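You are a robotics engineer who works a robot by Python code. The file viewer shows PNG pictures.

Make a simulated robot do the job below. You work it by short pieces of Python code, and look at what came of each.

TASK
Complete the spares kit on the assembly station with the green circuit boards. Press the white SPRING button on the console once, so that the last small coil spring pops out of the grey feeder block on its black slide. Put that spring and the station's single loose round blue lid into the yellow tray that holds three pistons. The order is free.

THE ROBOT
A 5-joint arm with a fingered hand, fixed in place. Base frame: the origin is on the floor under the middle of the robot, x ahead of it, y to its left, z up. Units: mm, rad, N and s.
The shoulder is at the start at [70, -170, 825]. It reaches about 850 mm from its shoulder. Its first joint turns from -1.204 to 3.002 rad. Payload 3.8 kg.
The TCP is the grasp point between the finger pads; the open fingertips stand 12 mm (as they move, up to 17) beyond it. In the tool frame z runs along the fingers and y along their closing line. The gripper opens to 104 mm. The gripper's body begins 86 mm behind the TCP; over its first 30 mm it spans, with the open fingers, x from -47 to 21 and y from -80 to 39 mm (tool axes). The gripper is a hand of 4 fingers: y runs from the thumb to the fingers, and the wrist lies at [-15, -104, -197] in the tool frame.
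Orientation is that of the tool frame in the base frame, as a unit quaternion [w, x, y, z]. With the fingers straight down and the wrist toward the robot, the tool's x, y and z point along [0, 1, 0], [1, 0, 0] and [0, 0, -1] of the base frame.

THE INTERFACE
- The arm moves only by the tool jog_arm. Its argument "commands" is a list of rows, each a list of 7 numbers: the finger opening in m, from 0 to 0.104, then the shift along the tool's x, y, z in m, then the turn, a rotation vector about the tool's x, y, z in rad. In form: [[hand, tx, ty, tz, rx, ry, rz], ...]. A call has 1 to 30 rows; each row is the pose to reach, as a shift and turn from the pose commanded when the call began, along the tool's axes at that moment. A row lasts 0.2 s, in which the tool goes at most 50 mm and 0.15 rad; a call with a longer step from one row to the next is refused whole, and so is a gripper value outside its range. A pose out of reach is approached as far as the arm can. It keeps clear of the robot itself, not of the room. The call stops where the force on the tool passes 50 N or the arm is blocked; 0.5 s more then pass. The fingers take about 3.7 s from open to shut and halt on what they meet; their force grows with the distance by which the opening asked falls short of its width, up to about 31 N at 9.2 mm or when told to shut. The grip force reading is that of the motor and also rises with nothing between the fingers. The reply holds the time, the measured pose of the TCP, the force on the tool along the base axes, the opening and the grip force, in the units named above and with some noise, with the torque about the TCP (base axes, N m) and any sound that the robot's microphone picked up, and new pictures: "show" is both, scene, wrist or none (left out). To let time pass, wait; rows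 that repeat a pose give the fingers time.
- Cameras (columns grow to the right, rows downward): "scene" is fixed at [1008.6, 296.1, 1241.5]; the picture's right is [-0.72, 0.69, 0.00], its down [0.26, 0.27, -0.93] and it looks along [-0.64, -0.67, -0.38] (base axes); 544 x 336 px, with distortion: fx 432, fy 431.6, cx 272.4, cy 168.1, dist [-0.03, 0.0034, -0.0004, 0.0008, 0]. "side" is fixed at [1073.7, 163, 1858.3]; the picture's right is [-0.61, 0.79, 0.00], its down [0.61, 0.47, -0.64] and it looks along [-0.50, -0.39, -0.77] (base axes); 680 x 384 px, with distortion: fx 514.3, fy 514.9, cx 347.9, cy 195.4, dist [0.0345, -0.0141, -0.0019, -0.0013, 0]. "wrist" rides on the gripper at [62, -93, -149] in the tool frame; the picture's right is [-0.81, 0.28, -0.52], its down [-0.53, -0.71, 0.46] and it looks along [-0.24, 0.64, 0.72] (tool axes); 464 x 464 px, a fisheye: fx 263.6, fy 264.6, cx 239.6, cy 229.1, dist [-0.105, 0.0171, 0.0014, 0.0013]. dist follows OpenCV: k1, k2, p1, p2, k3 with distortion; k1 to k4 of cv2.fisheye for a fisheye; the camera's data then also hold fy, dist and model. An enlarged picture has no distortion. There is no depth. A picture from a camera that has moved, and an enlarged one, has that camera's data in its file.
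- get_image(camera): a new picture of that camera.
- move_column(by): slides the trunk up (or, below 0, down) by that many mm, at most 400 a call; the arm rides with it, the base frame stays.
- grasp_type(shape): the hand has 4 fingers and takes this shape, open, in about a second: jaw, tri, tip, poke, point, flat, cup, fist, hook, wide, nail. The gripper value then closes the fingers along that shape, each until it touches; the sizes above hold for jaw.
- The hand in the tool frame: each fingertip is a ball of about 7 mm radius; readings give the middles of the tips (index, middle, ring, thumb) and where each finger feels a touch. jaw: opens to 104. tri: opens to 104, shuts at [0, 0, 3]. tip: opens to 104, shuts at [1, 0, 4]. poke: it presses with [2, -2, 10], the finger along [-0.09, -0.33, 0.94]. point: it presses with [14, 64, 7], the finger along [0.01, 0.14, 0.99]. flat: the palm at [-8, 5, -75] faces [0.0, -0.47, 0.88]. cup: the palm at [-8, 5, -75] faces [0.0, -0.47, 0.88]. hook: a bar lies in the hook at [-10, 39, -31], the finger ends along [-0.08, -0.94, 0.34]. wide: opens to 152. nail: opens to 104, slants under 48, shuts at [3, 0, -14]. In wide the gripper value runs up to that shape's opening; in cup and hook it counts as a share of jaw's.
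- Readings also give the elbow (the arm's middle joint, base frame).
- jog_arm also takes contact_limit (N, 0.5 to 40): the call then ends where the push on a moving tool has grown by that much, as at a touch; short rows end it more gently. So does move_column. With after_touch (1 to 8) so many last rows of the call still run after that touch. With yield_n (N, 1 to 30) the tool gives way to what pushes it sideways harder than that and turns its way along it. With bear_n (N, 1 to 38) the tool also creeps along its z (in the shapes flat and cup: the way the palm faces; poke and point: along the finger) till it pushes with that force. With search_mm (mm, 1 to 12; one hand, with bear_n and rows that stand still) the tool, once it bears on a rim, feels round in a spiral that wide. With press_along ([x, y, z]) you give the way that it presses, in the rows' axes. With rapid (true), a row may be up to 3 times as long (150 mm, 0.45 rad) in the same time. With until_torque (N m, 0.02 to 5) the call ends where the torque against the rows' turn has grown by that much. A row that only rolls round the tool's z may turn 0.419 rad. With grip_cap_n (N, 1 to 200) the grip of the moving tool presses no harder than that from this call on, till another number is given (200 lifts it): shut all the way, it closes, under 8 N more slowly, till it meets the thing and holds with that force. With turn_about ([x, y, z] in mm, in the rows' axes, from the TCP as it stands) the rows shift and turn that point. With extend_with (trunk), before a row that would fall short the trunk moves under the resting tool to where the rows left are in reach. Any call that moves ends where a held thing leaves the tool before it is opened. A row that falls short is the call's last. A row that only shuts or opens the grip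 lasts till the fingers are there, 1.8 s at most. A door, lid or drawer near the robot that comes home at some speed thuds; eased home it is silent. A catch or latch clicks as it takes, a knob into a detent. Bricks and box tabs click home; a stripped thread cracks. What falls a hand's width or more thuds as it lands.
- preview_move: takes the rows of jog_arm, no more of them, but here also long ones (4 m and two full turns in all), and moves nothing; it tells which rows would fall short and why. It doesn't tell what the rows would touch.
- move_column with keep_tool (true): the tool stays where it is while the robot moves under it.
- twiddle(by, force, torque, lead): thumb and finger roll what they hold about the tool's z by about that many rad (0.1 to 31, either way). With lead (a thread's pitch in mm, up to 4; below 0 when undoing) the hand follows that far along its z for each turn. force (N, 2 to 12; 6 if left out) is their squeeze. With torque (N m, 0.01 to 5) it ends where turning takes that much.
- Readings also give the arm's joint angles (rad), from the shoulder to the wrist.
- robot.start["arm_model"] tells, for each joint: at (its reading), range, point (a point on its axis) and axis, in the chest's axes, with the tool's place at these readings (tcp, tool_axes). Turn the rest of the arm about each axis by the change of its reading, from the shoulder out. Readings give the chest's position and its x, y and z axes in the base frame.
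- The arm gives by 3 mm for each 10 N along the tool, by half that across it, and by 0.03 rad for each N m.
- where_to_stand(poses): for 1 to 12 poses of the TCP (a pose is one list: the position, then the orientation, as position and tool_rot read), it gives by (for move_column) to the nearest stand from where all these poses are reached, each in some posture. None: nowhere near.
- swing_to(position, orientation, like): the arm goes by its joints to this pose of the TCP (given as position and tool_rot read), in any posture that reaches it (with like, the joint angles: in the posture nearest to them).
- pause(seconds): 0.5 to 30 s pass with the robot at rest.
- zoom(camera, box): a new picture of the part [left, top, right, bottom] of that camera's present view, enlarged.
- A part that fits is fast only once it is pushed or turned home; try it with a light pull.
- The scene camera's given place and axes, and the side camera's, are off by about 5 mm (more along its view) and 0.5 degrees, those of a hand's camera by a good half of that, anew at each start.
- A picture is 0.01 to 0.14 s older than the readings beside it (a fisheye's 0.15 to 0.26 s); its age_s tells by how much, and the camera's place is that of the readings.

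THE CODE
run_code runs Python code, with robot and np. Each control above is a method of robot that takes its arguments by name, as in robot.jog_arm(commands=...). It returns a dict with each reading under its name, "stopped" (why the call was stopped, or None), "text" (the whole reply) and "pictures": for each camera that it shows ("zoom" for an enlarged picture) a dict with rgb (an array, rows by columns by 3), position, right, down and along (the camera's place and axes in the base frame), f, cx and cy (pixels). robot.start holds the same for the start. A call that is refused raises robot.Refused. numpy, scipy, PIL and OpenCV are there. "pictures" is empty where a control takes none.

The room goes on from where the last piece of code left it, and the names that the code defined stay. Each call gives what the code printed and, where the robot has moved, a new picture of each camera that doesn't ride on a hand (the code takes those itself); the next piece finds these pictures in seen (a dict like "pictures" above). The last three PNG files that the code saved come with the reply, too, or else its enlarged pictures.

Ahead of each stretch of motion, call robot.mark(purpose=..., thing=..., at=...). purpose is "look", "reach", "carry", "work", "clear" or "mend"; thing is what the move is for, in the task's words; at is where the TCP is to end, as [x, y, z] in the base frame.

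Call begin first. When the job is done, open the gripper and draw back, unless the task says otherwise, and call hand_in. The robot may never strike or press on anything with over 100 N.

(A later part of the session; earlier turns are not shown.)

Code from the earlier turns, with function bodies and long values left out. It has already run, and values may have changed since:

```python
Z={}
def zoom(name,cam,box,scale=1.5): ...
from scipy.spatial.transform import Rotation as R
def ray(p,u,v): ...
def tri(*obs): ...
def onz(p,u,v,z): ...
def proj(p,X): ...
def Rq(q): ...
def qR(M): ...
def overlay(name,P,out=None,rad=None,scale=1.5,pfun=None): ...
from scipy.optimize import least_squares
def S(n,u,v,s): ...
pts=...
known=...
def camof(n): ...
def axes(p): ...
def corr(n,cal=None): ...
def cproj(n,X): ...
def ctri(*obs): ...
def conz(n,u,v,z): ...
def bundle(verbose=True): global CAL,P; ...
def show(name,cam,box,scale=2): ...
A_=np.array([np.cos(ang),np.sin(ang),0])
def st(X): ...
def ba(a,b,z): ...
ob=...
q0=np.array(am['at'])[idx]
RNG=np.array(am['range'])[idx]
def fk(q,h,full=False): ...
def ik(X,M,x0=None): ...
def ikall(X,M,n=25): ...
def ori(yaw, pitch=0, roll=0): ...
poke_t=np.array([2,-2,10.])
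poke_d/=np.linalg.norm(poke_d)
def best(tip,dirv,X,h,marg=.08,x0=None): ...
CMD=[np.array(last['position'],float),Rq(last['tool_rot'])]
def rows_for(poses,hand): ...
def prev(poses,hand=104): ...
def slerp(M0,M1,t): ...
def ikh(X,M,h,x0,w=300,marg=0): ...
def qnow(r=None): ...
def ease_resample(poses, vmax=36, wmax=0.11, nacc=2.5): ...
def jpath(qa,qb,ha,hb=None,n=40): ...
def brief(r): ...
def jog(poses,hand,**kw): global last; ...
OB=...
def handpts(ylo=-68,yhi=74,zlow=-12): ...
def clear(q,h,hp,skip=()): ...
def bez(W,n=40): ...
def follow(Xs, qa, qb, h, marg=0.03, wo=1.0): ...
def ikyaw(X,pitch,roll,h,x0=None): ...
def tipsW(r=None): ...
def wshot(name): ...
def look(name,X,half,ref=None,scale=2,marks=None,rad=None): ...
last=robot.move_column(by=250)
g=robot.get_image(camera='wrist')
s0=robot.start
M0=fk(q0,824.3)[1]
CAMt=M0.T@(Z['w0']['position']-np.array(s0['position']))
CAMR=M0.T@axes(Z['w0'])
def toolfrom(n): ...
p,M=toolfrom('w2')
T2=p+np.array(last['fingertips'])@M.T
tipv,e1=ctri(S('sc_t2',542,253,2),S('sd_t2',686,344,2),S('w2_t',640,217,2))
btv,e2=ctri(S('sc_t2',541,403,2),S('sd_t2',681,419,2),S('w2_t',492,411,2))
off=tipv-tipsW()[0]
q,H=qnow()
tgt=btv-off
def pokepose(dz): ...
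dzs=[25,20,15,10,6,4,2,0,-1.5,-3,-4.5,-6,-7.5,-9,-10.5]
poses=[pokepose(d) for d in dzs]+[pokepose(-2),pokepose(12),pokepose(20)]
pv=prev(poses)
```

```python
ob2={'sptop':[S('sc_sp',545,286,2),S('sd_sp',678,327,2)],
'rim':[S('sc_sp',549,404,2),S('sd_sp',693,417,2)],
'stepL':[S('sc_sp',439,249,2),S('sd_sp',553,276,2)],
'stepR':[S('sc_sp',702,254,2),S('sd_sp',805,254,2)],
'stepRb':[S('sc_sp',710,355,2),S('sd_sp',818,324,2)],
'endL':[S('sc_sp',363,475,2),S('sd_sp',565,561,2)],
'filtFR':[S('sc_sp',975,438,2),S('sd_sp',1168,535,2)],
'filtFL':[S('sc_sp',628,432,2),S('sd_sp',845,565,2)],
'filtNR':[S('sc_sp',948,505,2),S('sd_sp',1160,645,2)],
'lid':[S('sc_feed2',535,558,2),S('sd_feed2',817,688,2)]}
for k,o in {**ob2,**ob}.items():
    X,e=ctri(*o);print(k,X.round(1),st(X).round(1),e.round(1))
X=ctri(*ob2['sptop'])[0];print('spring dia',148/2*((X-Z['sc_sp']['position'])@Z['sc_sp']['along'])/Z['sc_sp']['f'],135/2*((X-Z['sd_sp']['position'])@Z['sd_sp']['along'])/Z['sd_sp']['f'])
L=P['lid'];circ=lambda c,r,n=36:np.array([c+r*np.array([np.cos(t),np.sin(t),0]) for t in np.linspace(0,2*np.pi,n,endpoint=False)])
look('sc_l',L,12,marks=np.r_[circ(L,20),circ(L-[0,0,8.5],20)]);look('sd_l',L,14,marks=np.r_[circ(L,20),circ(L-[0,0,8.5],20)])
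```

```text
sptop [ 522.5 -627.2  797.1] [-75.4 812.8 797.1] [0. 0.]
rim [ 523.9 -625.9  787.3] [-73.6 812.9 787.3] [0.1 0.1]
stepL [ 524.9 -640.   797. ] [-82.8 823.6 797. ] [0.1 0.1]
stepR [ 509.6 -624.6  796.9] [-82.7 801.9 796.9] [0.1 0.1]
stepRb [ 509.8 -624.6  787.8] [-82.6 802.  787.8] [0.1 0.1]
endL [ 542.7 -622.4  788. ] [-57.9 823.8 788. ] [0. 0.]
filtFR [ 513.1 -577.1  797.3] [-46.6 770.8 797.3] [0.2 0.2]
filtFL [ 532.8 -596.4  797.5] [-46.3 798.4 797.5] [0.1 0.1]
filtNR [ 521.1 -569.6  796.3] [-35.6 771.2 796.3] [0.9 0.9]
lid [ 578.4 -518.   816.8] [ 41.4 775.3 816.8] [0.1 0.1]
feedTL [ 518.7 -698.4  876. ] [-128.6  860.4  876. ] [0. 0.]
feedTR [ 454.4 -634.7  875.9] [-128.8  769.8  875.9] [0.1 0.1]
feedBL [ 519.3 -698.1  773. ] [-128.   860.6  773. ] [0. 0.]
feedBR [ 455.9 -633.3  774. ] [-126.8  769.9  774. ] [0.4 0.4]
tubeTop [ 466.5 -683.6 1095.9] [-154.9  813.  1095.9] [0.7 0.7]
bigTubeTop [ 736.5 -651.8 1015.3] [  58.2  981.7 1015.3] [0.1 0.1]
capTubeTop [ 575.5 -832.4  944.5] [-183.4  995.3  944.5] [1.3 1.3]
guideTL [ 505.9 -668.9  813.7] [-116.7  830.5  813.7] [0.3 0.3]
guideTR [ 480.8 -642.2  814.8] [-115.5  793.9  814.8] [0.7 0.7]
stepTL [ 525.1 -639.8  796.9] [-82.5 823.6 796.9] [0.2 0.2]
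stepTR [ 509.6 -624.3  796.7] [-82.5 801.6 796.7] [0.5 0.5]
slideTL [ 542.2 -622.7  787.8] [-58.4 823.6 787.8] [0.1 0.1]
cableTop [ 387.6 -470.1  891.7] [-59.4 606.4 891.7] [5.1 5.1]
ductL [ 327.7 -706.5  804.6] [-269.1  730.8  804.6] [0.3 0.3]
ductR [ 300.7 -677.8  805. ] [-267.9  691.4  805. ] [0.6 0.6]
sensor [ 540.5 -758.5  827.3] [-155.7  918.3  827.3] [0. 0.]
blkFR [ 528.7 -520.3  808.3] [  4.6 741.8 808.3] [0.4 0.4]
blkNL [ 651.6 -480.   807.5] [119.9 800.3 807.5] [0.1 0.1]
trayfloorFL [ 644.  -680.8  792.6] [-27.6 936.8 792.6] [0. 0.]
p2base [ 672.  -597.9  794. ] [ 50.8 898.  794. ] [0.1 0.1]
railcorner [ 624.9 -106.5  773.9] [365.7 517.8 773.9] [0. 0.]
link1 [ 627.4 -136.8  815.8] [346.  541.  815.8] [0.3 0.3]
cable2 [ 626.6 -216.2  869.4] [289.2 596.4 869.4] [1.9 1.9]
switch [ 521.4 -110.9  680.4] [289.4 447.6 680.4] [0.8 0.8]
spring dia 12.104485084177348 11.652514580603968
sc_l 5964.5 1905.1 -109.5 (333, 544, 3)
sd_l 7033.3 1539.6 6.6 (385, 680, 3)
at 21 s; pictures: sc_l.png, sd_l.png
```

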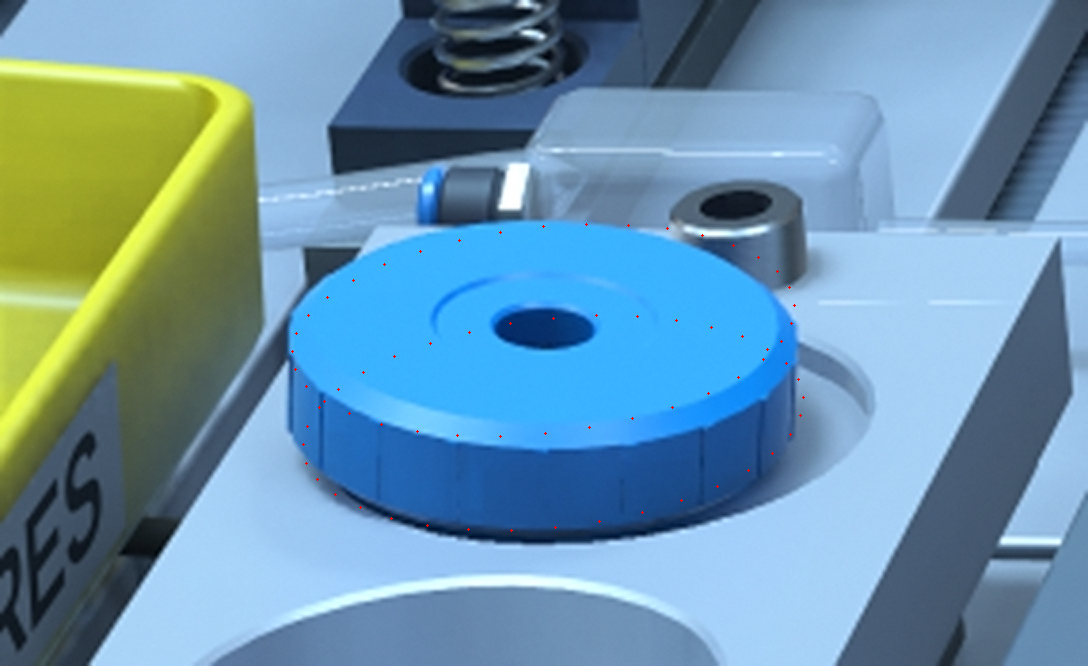

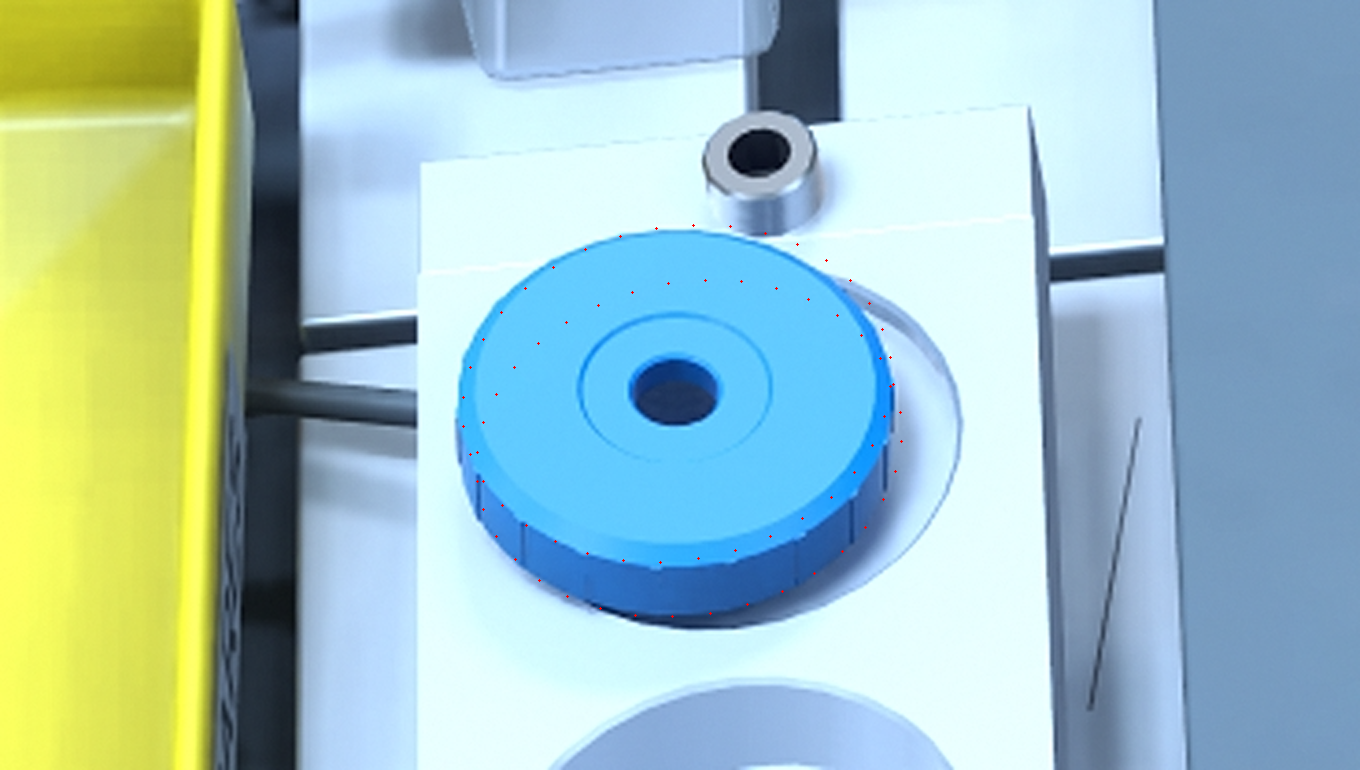

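```python
def shiftbox(k,d): OB[k]=(list(np.array(OB[k][0])+d),list(np.array(OB[k][1])+d))
for k in ('feeder','guide','tube','pillar','bigtube','captube','capmod','duct'): shiftbox(k,np.array([-3,3,2]))
def ikroll(X,yaw,pitch,h,tip=np.zeros(3),x0=None):
    def f(x):
        p,m=fk(x[:5],h);return np.r_[p+m@tip-X,300*R.from_matrix(m@ori(yaw,pitch,x[5]).T).as_rotvec()]
    lo=np.r_[RNG[:,0],-90];hi=np.r_[RNG[:,1],90]
    s=least_squares(f,np.clip([.6,.7,1.0,-1.3,.4,-20] if x0 is None else x0,lo+1e-6,hi-1e-6),bounds=(lo,hi),x_scale=[1,1,1,1,1,57]);return s.x,np.linalg.norm(s.fun)
pinch=np.array([1,0,4.])
H2=1185.
SP=ba(-74.2,812.8,795.5)
for dz in (0,10,25,50):
    x,e=ikroll(SP+[0,0,dz],-45,0,H2,pinch);print(dz,x.round(2),e.round(2),clear(x[:5],H2,handpts(-55,45),skip=('table',)))
q,H=qnow()
qh=ikroll(SP+[0,0,24],-45,0,H2,pinch)[0][:5]
Xs=bez([fk(q,H2)[0],ba(185,450,930),ba(90,700,990),ba(-62,812,940),fk(qh,H2)[0]],30)
qs=follow(Xs,q,qh,H2)
for qq,X in zip(qs,Xs):
    p,m=fk(qq,H2);print(st(p).round(0),np.linalg.norm(p-X).round(1),qq.round(2),m[:,2].round(2),clear(qq,H2,np.r_[handpts(-68,65),[[0,0,4,8]]]))
```

```text
0 [  0.56   0.71   1.    -1.21   0.37 -22.24] 0.0 (14, 'feeder')
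10 [  0.57   0.72   1.02  -1.24   0.36 -22.68] 0.0 (15, 'feeder')
25 [  0.57   0.73   1.06  -1.29   0.35 -23.3 ] 0.0 (15, 'feeder')
50 [  0.59   0.75   1.11  -1.35   0.32 -24.2 ] 0.0 (16, 'feeder')
[182. 433. 790.] 0.0 [-0.31  0.11  2.29 -0.98  0.24] [ 0.35  0.05 -0.94] (38, 'valve')
[181. 437. 808.] 0.0 [-0.27  0.13  2.34 -1.09  0.25] [ 0.33  0.05 -0.94] (39, 'valve')
[180. 444. 826.] 0.0 [-0.22  0.15  2.37 -1.2   0.28] [ 0.31  0.04 -0.95] (40, 'board2')
[177. 453. 842.] 0.0 [-0.17  0.18  2.4  -1.3   0.31] [ 0.3   0.02 -0.95] (45, 'board2')
[173. 465. 858.] 0.0 [-0.11  0.22  2.42 -1.4   0.34] [ 0.28  0.   -0.96] (49, 'hoses')
[167. 479. 872.] 0.0 [-0.05  0.26  2.42 -1.48  0.37] [ 0.27 -0.03 -0.96] (51, 'hoses')
[161. 494. 884.] 0.0 [ 0.01  0.3   2.42 -1.56  0.39] [ 0.25 -0.06 -0.97] (58, 'hoses')
[153. 511. 896.] 0.0 [ 0.07  0.34  2.4  -1.63  0.41] [ 0.23 -0.09 -0.97] (67, 'valve')
[145. 529. 906.] 0.0 [ 0.12  0.38  2.38 -1.68  0.43] [ 0.21 -0.13 -0.97] (60, 'hoses')
[135. 548. 915.] 0.0 [ 0.17  0.42  2.34 -1.73  0.44] [ 0.18 -0.16 -0.97] (56, 'hoses')
[125. 567. 922.] 0.0 [ 0.22  0.46  2.3  -1.76  0.44] [ 0.16 -0.2  -0.97] (56, 'hoses')
[114. 587. 928.] 0.0 [ 0.26  0.5   2.25 -1.79  0.44] [ 0.12 -0.23 -0.96] (61, 'hoses')
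[102. 607. 933.] 0.0 [ 0.3   0.54  2.2  -1.8   0.44] [ 0.09 -0.26 -0.96] (60, 'cable1')
[ 90. 627. 937.] 0.0 [ 0.33  0.57  2.13 -1.81  0.44] [ 0.05 -0.29 -0.96] (54, 'cable1')
[ 78. 646. 939.] 0.0 [ 0.36  0.6   2.07 -1.81  0.43] [ 0.02 -0.31 -0.95] (54, 'cable1')
[ 65. 665. 940.] 0.0 [ 0.39  0.63  2.   -1.8   0.42] [-0.02 -0.33 -0.94] (54, 'cable1')
[ 52. 684. 939.] 0.0 [ 0.42  0.65  1.93 -1.78  0.41] [-0.06 -0.34 -0.94] (54, 'cable1')
[ 39. 701. 938.] 0.0 [ 0.44  0.67  1.85 -1.76  0.39] [-0.09 -0.35 -0.93] (48, 'cable1')
[ 25. 718. 935.] 0.0 [ 0.46  0.69  1.77 -1.73  0.38] [-0.12 -0.35 -0.93] (43, 'cable1')
[ 12. 734. 931.] 0.0 [ 0.48  0.71  1.7  -1.7   0.37] [-0.15 -0.35 -0.92] (39, 'cable1')
[ -0. 748. 925.] 0.0 [ 0.5   0.72  1.62 -1.67  0.36] [-0.18 -0.35 -0.92] (34, 'cable1')
[-12. 761. 918.] 0.0 [ 0.52  0.73  1.55 -1.63  0.35] [-0.2  -0.35 -0.92] (36, 'cable1')
[-24. 773. 911.] 0.0 [ 0.53  0.74  1.48 -1.59  0.34] [-0.22 -0.34 -0.91] (44, 'cable1')
[-35. 783. 901.] 0.0 [ 0.54  0.74  1.41 -1.54  0.34] [-0.23 -0.34 -0.91] (54, 'cable1')
[-44. 792. 891.] 0.0 [ 0.55  0.75  1.34 -1.5   0.33] [-0.25 -0.33 -0.91] (60, 'tube')
[-53. 800. 880.] 0.0 [ 0.56  0.75  1.28 -1.46  0.33] [-0.26 -0.32 -0.91] (49, 'feeder')
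[-61. 805. 867.] 0.0 [ 0.57  0.75  1.22 -1.41  0.33] [-0.27 -0.31 -0.91] (35, 'feeder')
[-67. 809. 854.] 0.0 [ 0.57  0.74  1.16 -1.37  0.34] [-0.27 -0.3  -0.91] (23, 'feeder')
[-71. 812. 839.] 0.0 [ 0.57  0.74  1.11 -1.33  0.34] [-0.28 -0.29 -0.92] (18, 'feeder')
[-74. 813. 824.] 0.0 [ 0.57  0.73  1.05 -1.28  0.35] [-0.28 -0.28 -0.92] (15, 'feeder')
at 21 s; pictures: none, as the robot has not moved
```

```python
robot.mark(purpose='clear',thing='white SPRING button',at=[434,-176,790])
last=robot.move_column(by=95);brief(last)
robot.mark(purpose='reach',thing='small coil spring',at=[float(v) for v in fk(qh,H2)[0].round()])
last=robot.grasp_type(shape='tip');brief(last)
q,H=qnow();CMD[:]=[np.array(last['position'],float),Rq(last['tool_rot'])]
qh=ikroll(SP+[0,0,24]+3*A_,-45,0,H,pinch)[0][:5]
Xs=bez([fk(q,H)[0],ba(185,450,930),ba(90,700,990),ba(-56,812,935),fk(qh,H)[0]],40)
qs=follow(Xs,q,qh,H)
path=ease_resample([fk(qq,H) for qq in qs],vmax=36,nacc=4);print(len(path))
pv=prev(path)
if 'every row is in reach' in pv['text']:
    hs=np.clip(np.linspace(104,10,len(path)),24,104)
    jog(path,hs)
```

```text
time: 22.6
position: [432.4, -176.2, 787.8]
tool_rot: [0.094, 0.734, 0.656, 0.148]
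force: [-0.1, 0.3, 0.3]
ft_torque: [-0.03, 0.02, -0.02]
width: 0.2
grasp_force: 0.1
shape: poke
fingertips: [[2.0, 1.0, 3.3], [-9.4, -4.0, -47.2], [-24.8, -6.9, -54.8], [6.2, -3.9, -41.1]]
joint angles: [-0.312, 0.113, 0.0, 2.285, 0.0, -0.984, 0.241]
chest position: [0.0, 0.2, 1184.6]
time: 23.5
position: [434.0, -176.6, 788.9]
tool_rot: [0.094, 0.734, 0.656, 0.148]
force: [1.0, 0.2, 0.1]
ft_torque: [0.0, 0.0, 0.0]
width: 97.1
grasp_force: 0.0
shape: tip
fingertips: [[0.3, 56.1, 3.5], [-9.4, -4.0, -47.2], [-24.8, -6.9, -54.8], [0.4, -56.5, 2.9]]
joint angles: [-0.312, 0.113, 0.0, 2.286, 0.0, -0.984, 0.241]
chest position: [-0.1, 0.3, 1184.6]
20
every row is in reach
fingertips at the last pose, as now bent (base frame): [[565.0, -665.0, 823.0], [529.0, -614.0, 871.0], [519.0, -620.0, 885.0], [483.0, -583.0, 823.0]]
time: 28.0
position: [524.5, -624.2, 824.0]
tool_rot: [0.077, 0.905, 0.375, -0.185]
force: [-0.4, -0.2, 0.3]
ft_torque: [-0.05, -0.01, -0.06]
width: 24.5
grasp_force: 0.0
shape: tip
fingertips: [[0.6, 18.6, 4.5], [-9.4, -4.0, -47.2], [-24.3, -7.0, -55.8], [0.6, -19.8, 2.7]]
joint angles: [0.576, 0.728, 0.0, 1.059, 0.0, -1.288, 0.346]
joints allow a turn about the tool's z of: [0.0, 0.0]
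chest position: [-0.1, 0.2, 1184.6]
aim [ 525.9 -623.7  823.6] rot err [-0.003  0.002  0.   ]
at 28 s; pictures: scene, side
```

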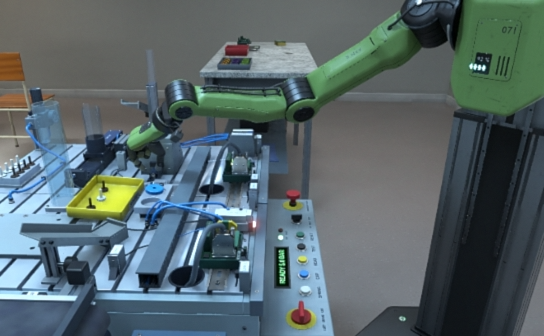

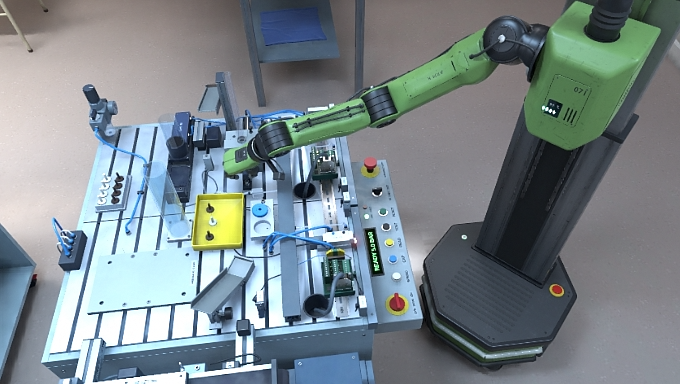

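```python
wshot('w3');p,M=toolfrom('w3');print(p,last['position'])
T3=tipsW();sptop=ctri(*ob2['sptop'])[0]
mk=[T3[0],T3[3],sptop]
look('sc_t3',SP+[0,0,22],20,marks=mk,rad=7);look('sd_t3',SP+[0,0,22],20,marks=mk,rad=7);look('w3_t',SP+[0,0,12],62,marks=mk,rad=7)
```

```text
[ 523.043 -623.719  824.164] [524.5, -624.2, 824.0]
sc_t3 3576.2 1276.5 175.5 (333, 544, 3)
sd_t3 4950.0 1322.5 368.8 (385, 680, 3)
w3_t 875.1 301.0 41.8 (464, 464, 3)
at 28 s; pictures: sc_t3.png, sd_t3.png, w3_t.png
```

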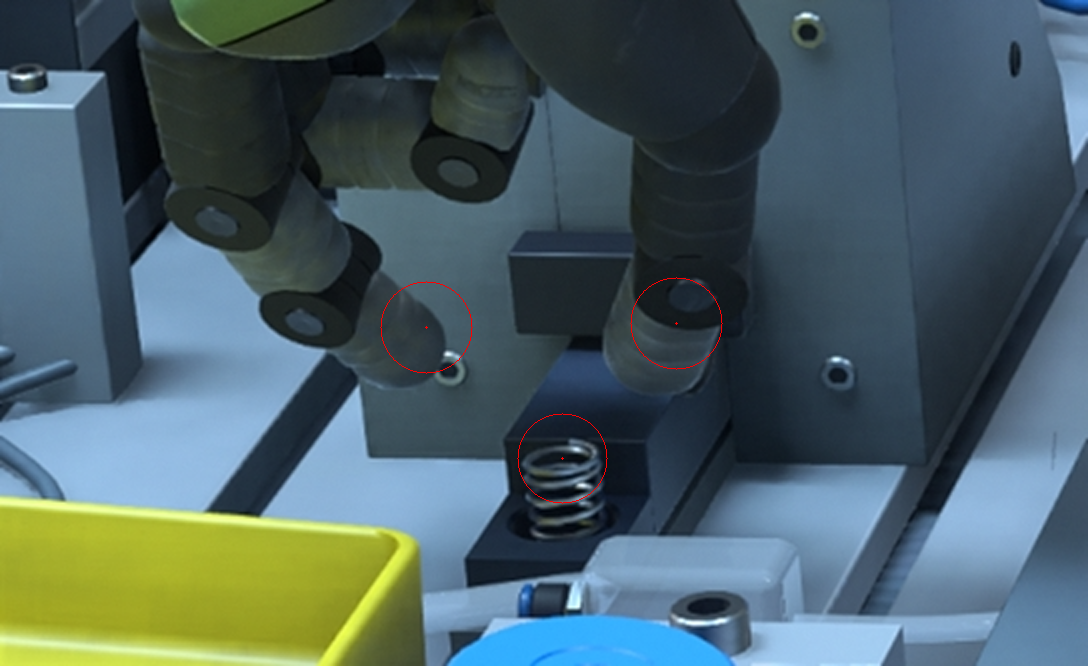

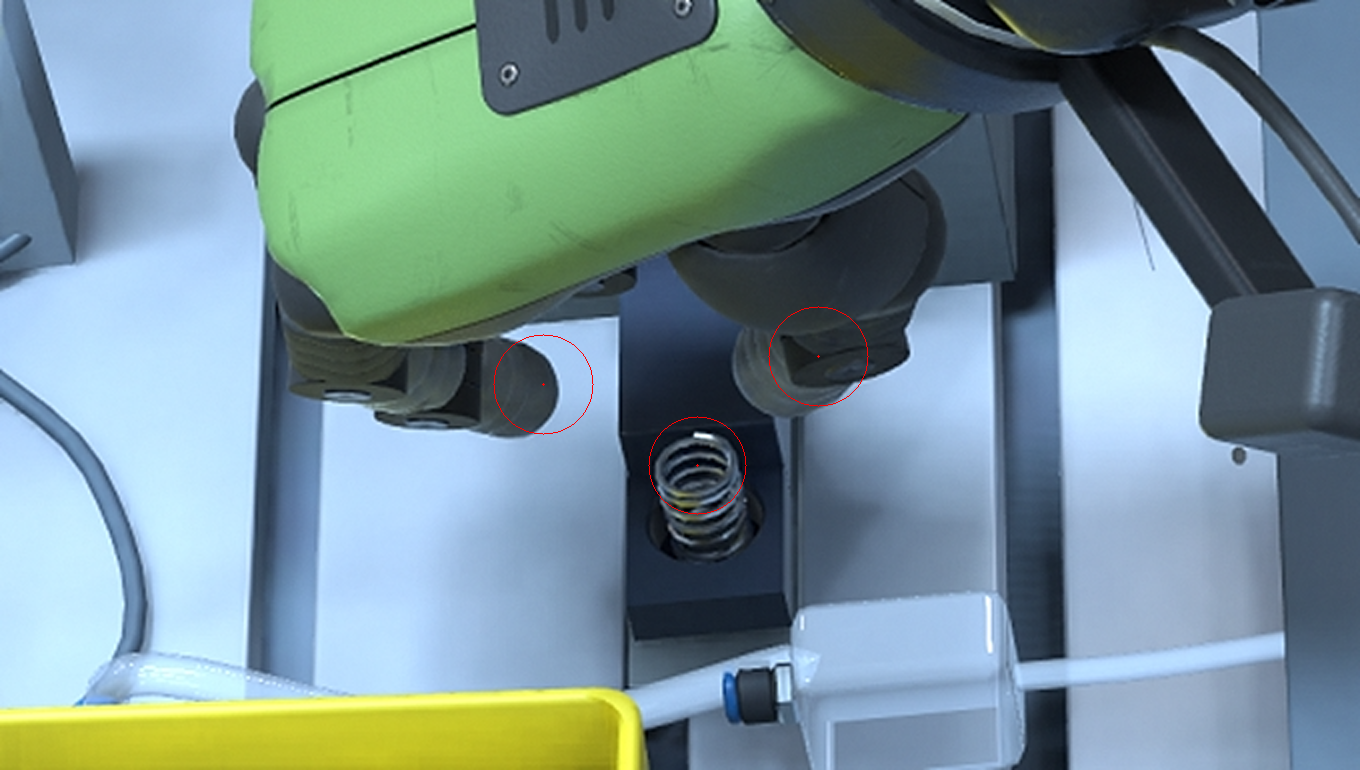

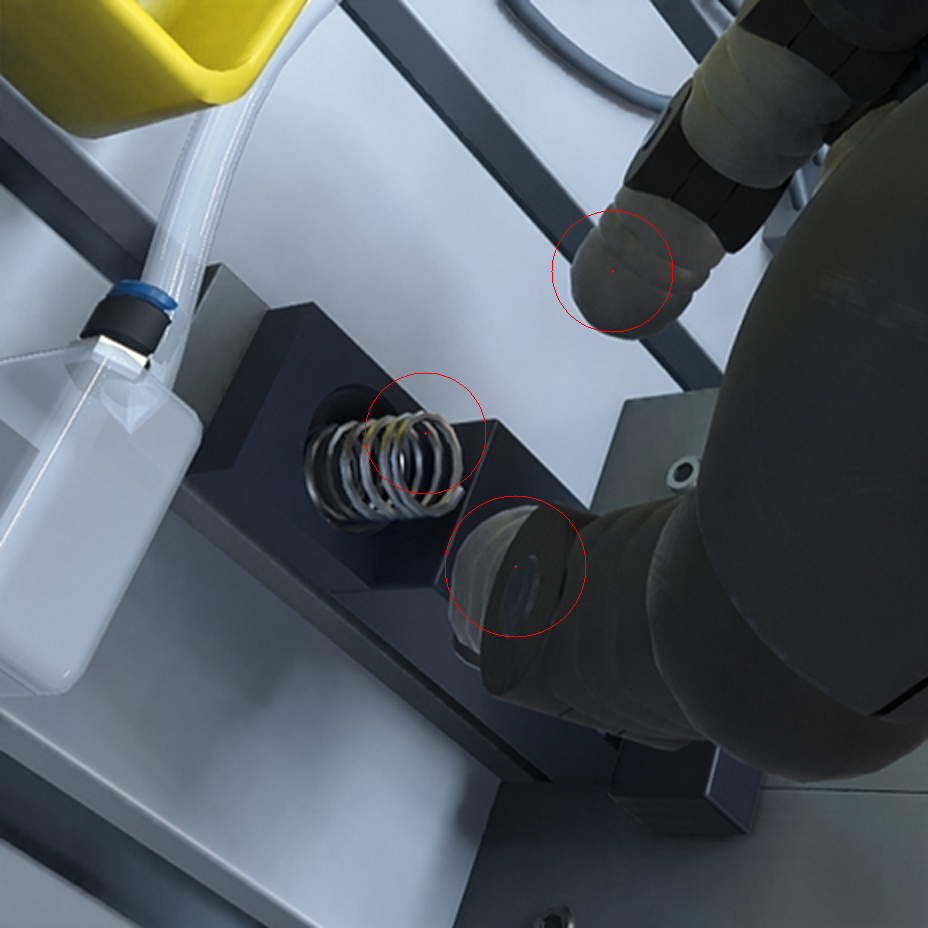

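```python
Q={k:ctri(*o)[0] for k,o in ob2.items()}
Q['fscrewL']=ctri(*pts['fscrewL'][:2])[0]
Q['endR']=conz(*S('sd_sp',822,537,2),787.9)
def pnp(name,feats,s=2):
    base=corr(name)
    def cam(x):
        p=dict(base);p['position']=base['position']+x[:3];A=R.from_rotvec(x[3:]).as_matrix()@axes(base);p['right'],p['down'],p['along']=A.T;return p
    def f(x):
        p=cam(x);return np.r_[np.concatenate([(proj(p,X)[0]-S(name,u,v,s)[1:])/1.5 for X,u,v in feats]),x[:3]/5,x[3:]/.008]
    r=least_squares(f,np.zeros(6));print('pnp',r.x,r.fun.round(1));return cam(r.x)
wc=pnp('w3_t',[(Q['stepL'],496,419),(Q['stepR'],437,583),(Q['stepRb'],372,584),(Q['endL'],314,302),(Q['endR'],232,468),(Q['fscrewL'],683,472)])
def W(u,v,c=None): return (c or wc,)+S('',u,v,2)[1:]
def C(n,u,v,s=2): return (corr(n),)+S(n,u,v,s)[1:]
for nm,o,ref in [('index',[C('sc_t3',399,343),C('sd_t3',509,388),W(632,278)],T3[0]),('thumb',[C('sc_t3',651,347),C('sd_t3',784,368),W(521,577)],T3[3]),('sptop',[C('sc_sp',545,286),C('sd_sp',678,327),W(428,465)],sptop)]:
    X,e=tri(*o);X2,e2=tri(*o[:2]);Q[nm+'3']=X;print(nm,st(X).round(1),e.round(1),st(X2).round(1),'read',st(ref).round(1))
print('spring bottom ring', [ (z,st(onz(*W(335,475),z)).round(1)) for z in (784,782,780,778,776)])
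for nm,o in [('idxPIP',[C('sc_t3',216,220),C('sd_t3',346,395)]),('idxDIP',[C('sc_t3',304,321),C('sd_t3',429,421)]),('thIP',[C('sc_t3',689,295),C('sd_t3',849,366)]),('midDIP',[C('sc_t3',457,172),C('sd_t3',590,287)])]:
    X,e=tri(*o);print(nm,st(X).round(1),e.round(1),(Rq(last['tool_rot']).T@(X-(Q['index3']-T3[0])-last['position'])).round(1))
```

```text
pnp [ 2.933 -3.334 -2.9    0.    -0.001 -0.001] [ 0.   0.2 -1.   0.1  1.   0.3 -0.5  0.1  0.6 -0.6 -0.1  0.1  0.6 -0.7 -0.6  0.  -0.1 -0.1]
index [-76.6 836.4 816. ] [0.6 0.3 0.8] [-76.9 836.3 815.3] read [-73.2 830.7 819.6]
thumb [-76.1 797.8 815.7] [0.1 0.3 0.3] [-75.7 797.7 815.8] read [-72.4 792.3 821.3]
sptop [-75.7 812.8 796.9] [0.1 0.1 0.2] [-75.4 812.8 797.1] read [-75.4 812.8 797.1]
spring bottom ring [(784, array([-73.9, 811.4, 784. ])), (782, array([-75.5, 812.6, 782. ])), (780, array([-77. , 813.8, 780. ])), (778, array([-78.6, 815. , 778. ])), (776, array([-80.1, 816.2, 776. ]))]
idxPIP [-50.7 852.7 845.9] [0.1 0.1] [ 12.7  34.9 -33.2]
idxDIP [-63.8 845.8 824.4] [0.2 0.2] [ 9.1 27.9 -8.3]
thIP [-61.6 786.8 830.5] [0.1 0.1] [  8.7 -31.1 -14.8]
midDIP [-63.3 819.8 849.2] [0.4 0.4] [ -0.2   2.  -31.3]
at 28 s; pictures: none, as the robot has not moved
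```

```python
q,H=qnow();print(fk(q,H)[0],last['position'],CMD[0],q-qh)
mid=(Q['index3']+Q['thumb3'])/2
OFF=mid-(CMD[0]+CMD[1]@pinch);print('offset seen - commanded',st(OFF))
G=ba(-75.0,812.8,795.2)
def sp_pose(X,yaw=-45): return fk(ikroll(X-OFF,yaw,0,H,pinch)[0][:5],H)
poses=[sp_pose(X) for X in [mid*.5+G*.5+[0,0,6.5],G+[0,0,12.5],G+[0,0,8],G+[0,0,4.5],G+[0,0,2],G+[0,0,.6],G]]
pv=prev(poses,20)
if 'every row is in reach' in pv['text']:
    robot.mark(purpose='reach',thing='small coil spring',at=[float(v) for v in poses[-1][0].round()])
    jog(poses,[24,24,20,20,20,20,20],contact_limit=4,grip_cap_n=5)
```

```text
[ 525.389 -624.578  824.885] [524.5, -624.2, 824.0] [ 525.932 -623.714  823.573] [-0.002  0.002  0.004 -0.001 -0.002]
offset seen - commanded [-5.174  4.294 -3.672]
every row is in reach
fingertips at the last pose, as now bent (base frame): [[535.0, -634.0, 800.0], [527.0, -610.0, 851.0], [516.0, -616.0, 865.0], [508.0, -607.0, 801.0]]
time: 29.7
position: [522.3, -620.5, 803.9]
tool_rot: [0.075, 0.906, 0.377, -0.18]
force: [-0.3, -0.4, -0.8]
ft_torque: [0.0, 0.0, -0.03]
width: 17.5
grasp_force: 0.0
shape: tip
fingertips: [[1.6, 16.4, 3.9], [-9.1, -4.6, -48.1], [-24.9, -7.1, -55.5], [-0.4, -18.1, 2.6]]
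joint angles: [0.55, 0.714, 0.0, 1.037, 0.0, -1.244, 0.37]
joints allow a turn about the tool's z of: [0.0, 0.0]
chest position: [-0.1, 0.2, 1184.6]
aim [ 523.8 -619.7  803. ] rot err [-0.003  0.002  0.003]
at 30 s; pictures: scene, side
```

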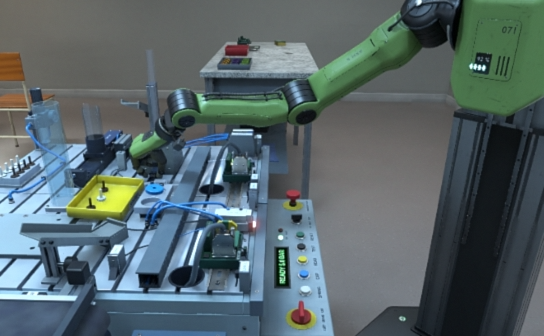

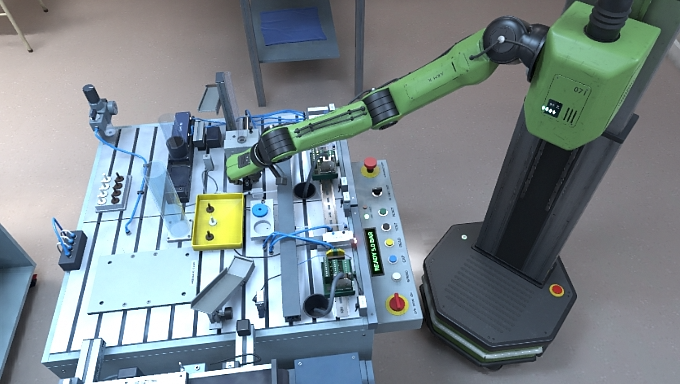

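```python
wshot('w4')
T4=tipsW();o3=mid-(T3[0]+T3[3])/2
mk=[T4[0]+o3,T4[3]+o3];print(st(np.array(mk)))
look('sc_t4',SP+[0,0,5],13,marks=mk,rad=7);look('sd_t4',SP+[0,0,5],14,marks=mk,rad=7);look('w4_t',SP,50)
```

```text
[[-74.432 829.924 795.062]
 [-75.836 795.426 797.022]]
sc_t4 5511.4 1813.2 103.1 (333, 544, 3)
sd_t4 7021.9 1727.6 387.9 (385, 680, 3)
w4_t 1131.3 258.8 18.0 (464, 464, 3)
at 30 s; pictures: sc_t4.png, sd_t4.png, w4_t.png
```

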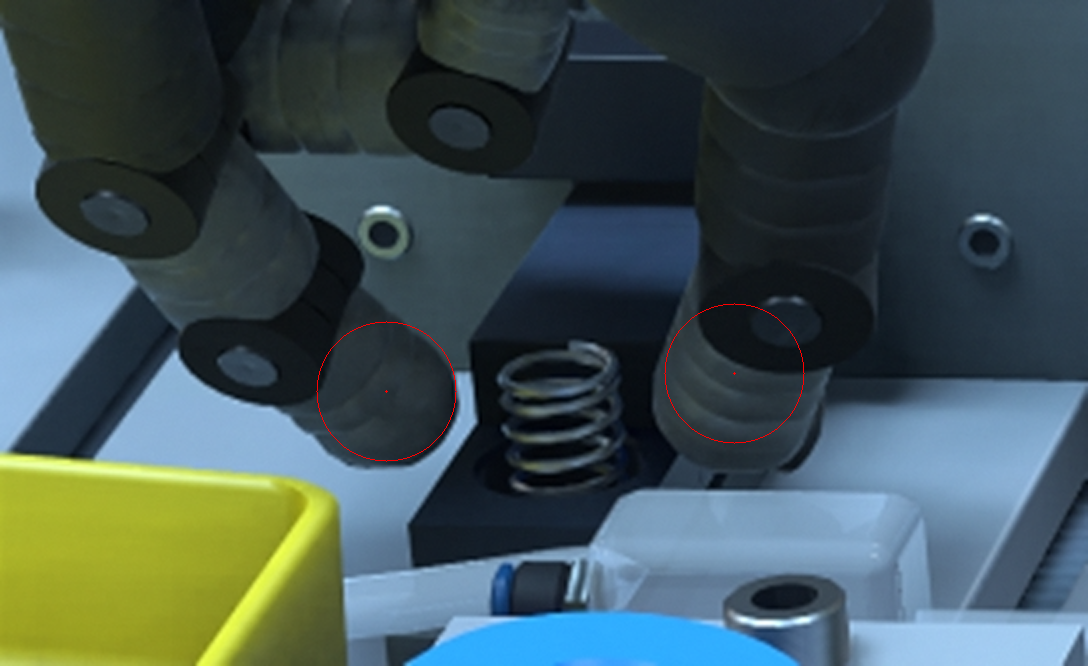

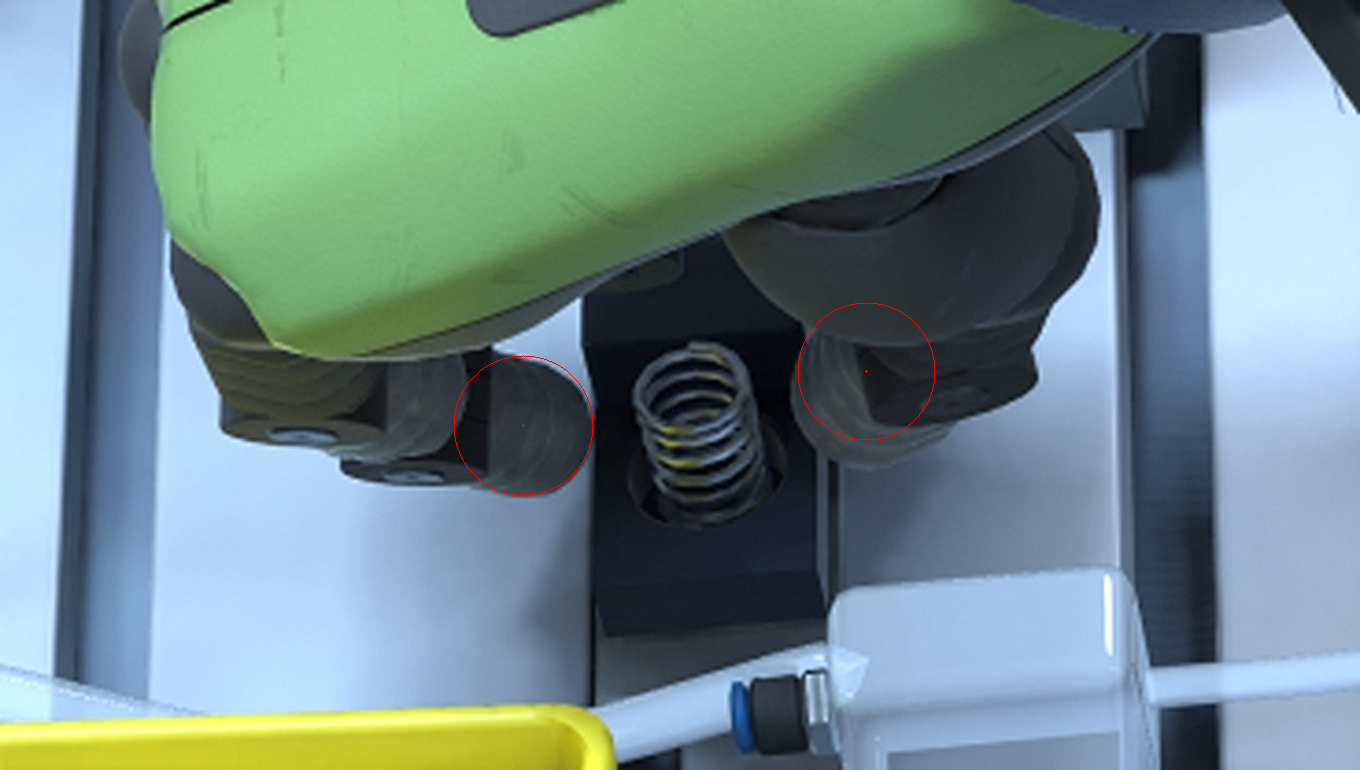

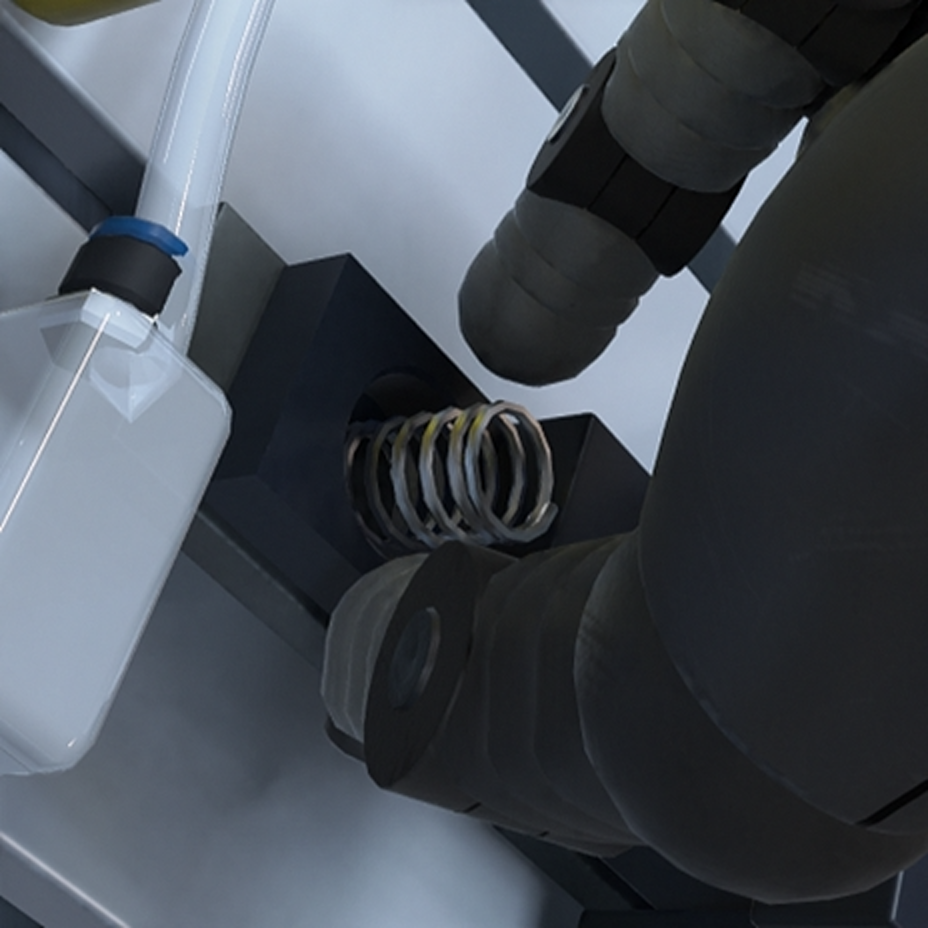

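```python
here=(CMD[0].copy(),CMD[1].copy())
jog([here],0,grip_cap_n=5)
wshot('w5')
look('sc_t5',SP+[0,0,5],13,scale=1.5);look('sd_t5',SP+[0,0,5],14,scale=1.5);look('w5_t',SP,50,scale=1.5)
```

```text
time: 31.0
position: [523.3, -619.8, 805.0]
tool_rot: [0.075, 0.906, 0.377, -0.18]
force: [0.3, -1.2, 1.1]
mean force: [0.27, -0.07, 0.74]
ft_torque: [-0.01, 0.01, 0.05]
width: 6.0
grasp_force: 2.8
shape: tip
fingertips: [[2.2, 9.8, 3.9], [-8.9, -2.7, -51.7], [-25.9, -7.7, -59.8], [-0.3, -12.1, 2.9]]
touch: [[1.3, 6.6, 5.7], -, -, [-0.3, -7.6, 4.7]]
joint angles: [0.55, 0.714, 0.0, 1.038, 0.0, -1.244, 0.37]
joints allow a turn about the tool's z of: [0.0, 0.0]
chest position: [-0.1, 0.3, 1184.6]
aim [ 523.8 -619.7  803. ] rot err [-0.003  0.002  0.003]
sc_t5 5511.4 1813.2 103.1 (333, 544, 3)
sd_t5 7021.9 1727.6 387.9 (385, 680, 3)
w5_t 1131.3 263.6 22.8 (464, 464, 3)
at 31 s; pictures: scene, side, sc_t5.png, sd_t5.png, w5_t.png
```

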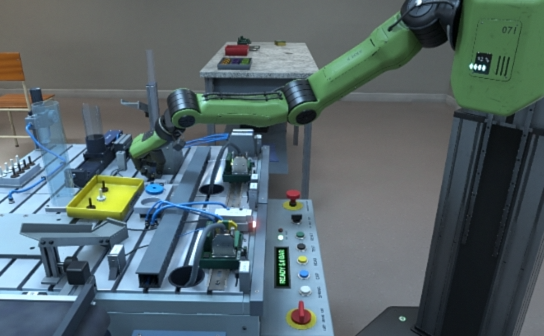

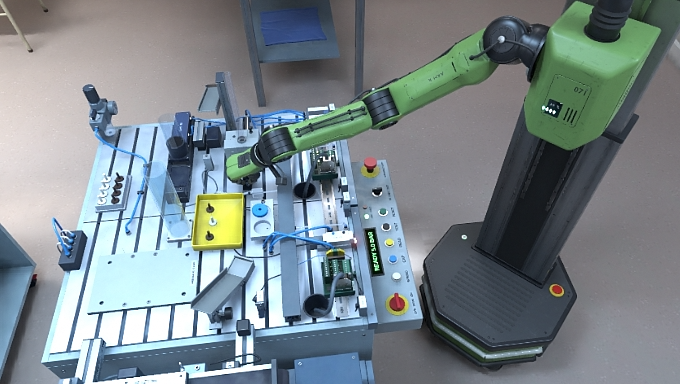

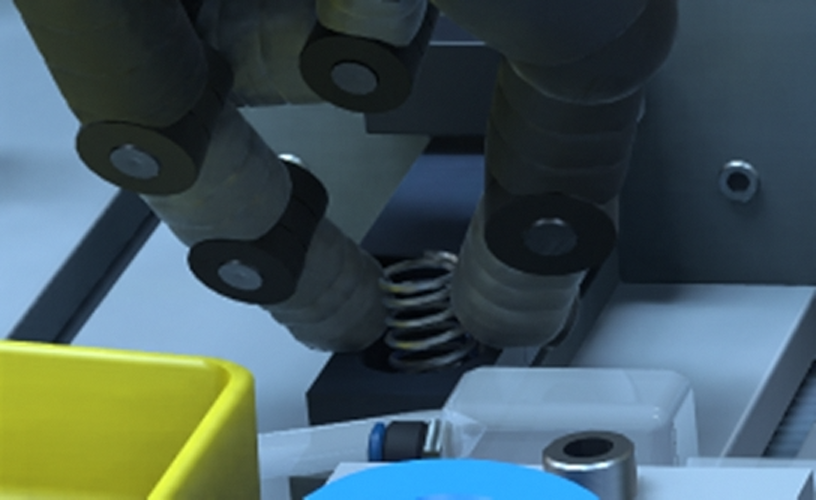

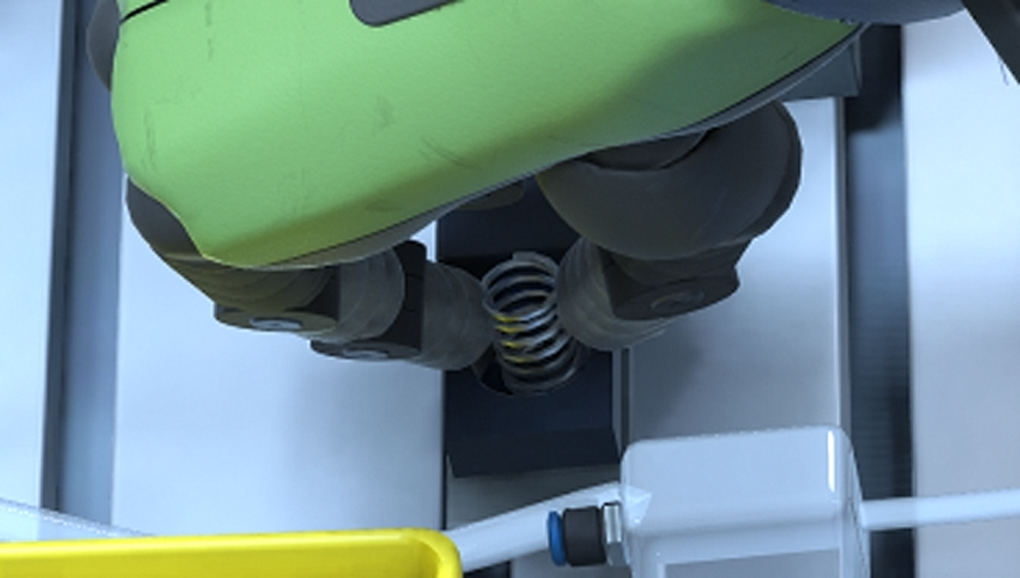

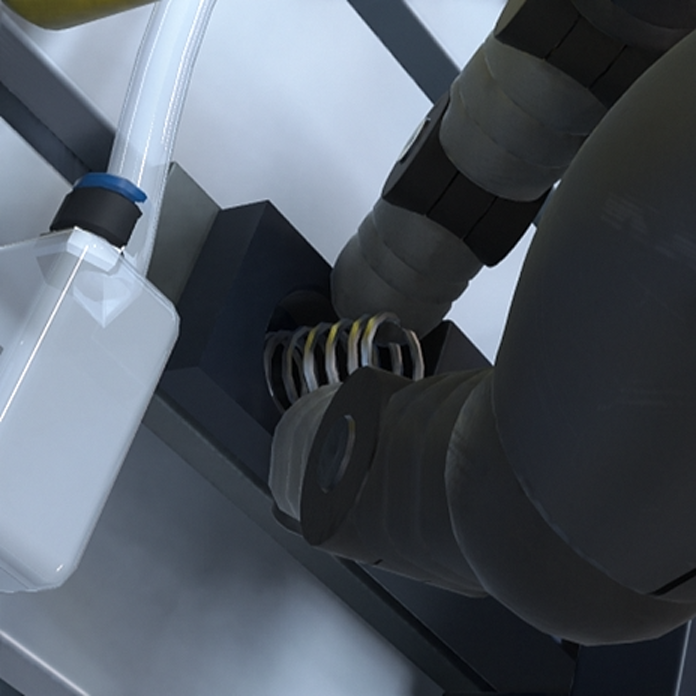

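```python
pb=P['p1'].copy();pb[2]=792
mk=np.r_[circ(np.r_[P['p1'][:2],794],10,18),circ(np.r_[P['p1'][:2],789],10,18)]
look('sc_p',pb,13,marks=mk);look('sd_p',pb,16,marks=mk);look('w5_p',ba(20,880,795),70)
```

```text
sc_p 5494.1 2413.0 -114.5 (333, 544, 3)
sd_p 6185.7 1986.3 28.9 (385, 680, 3)
w5_p 584.0 391.5 528.6 (464, 464, 3)
at 31 s; pictures: sc_p.png, sd_p.png, w5_p.png
```

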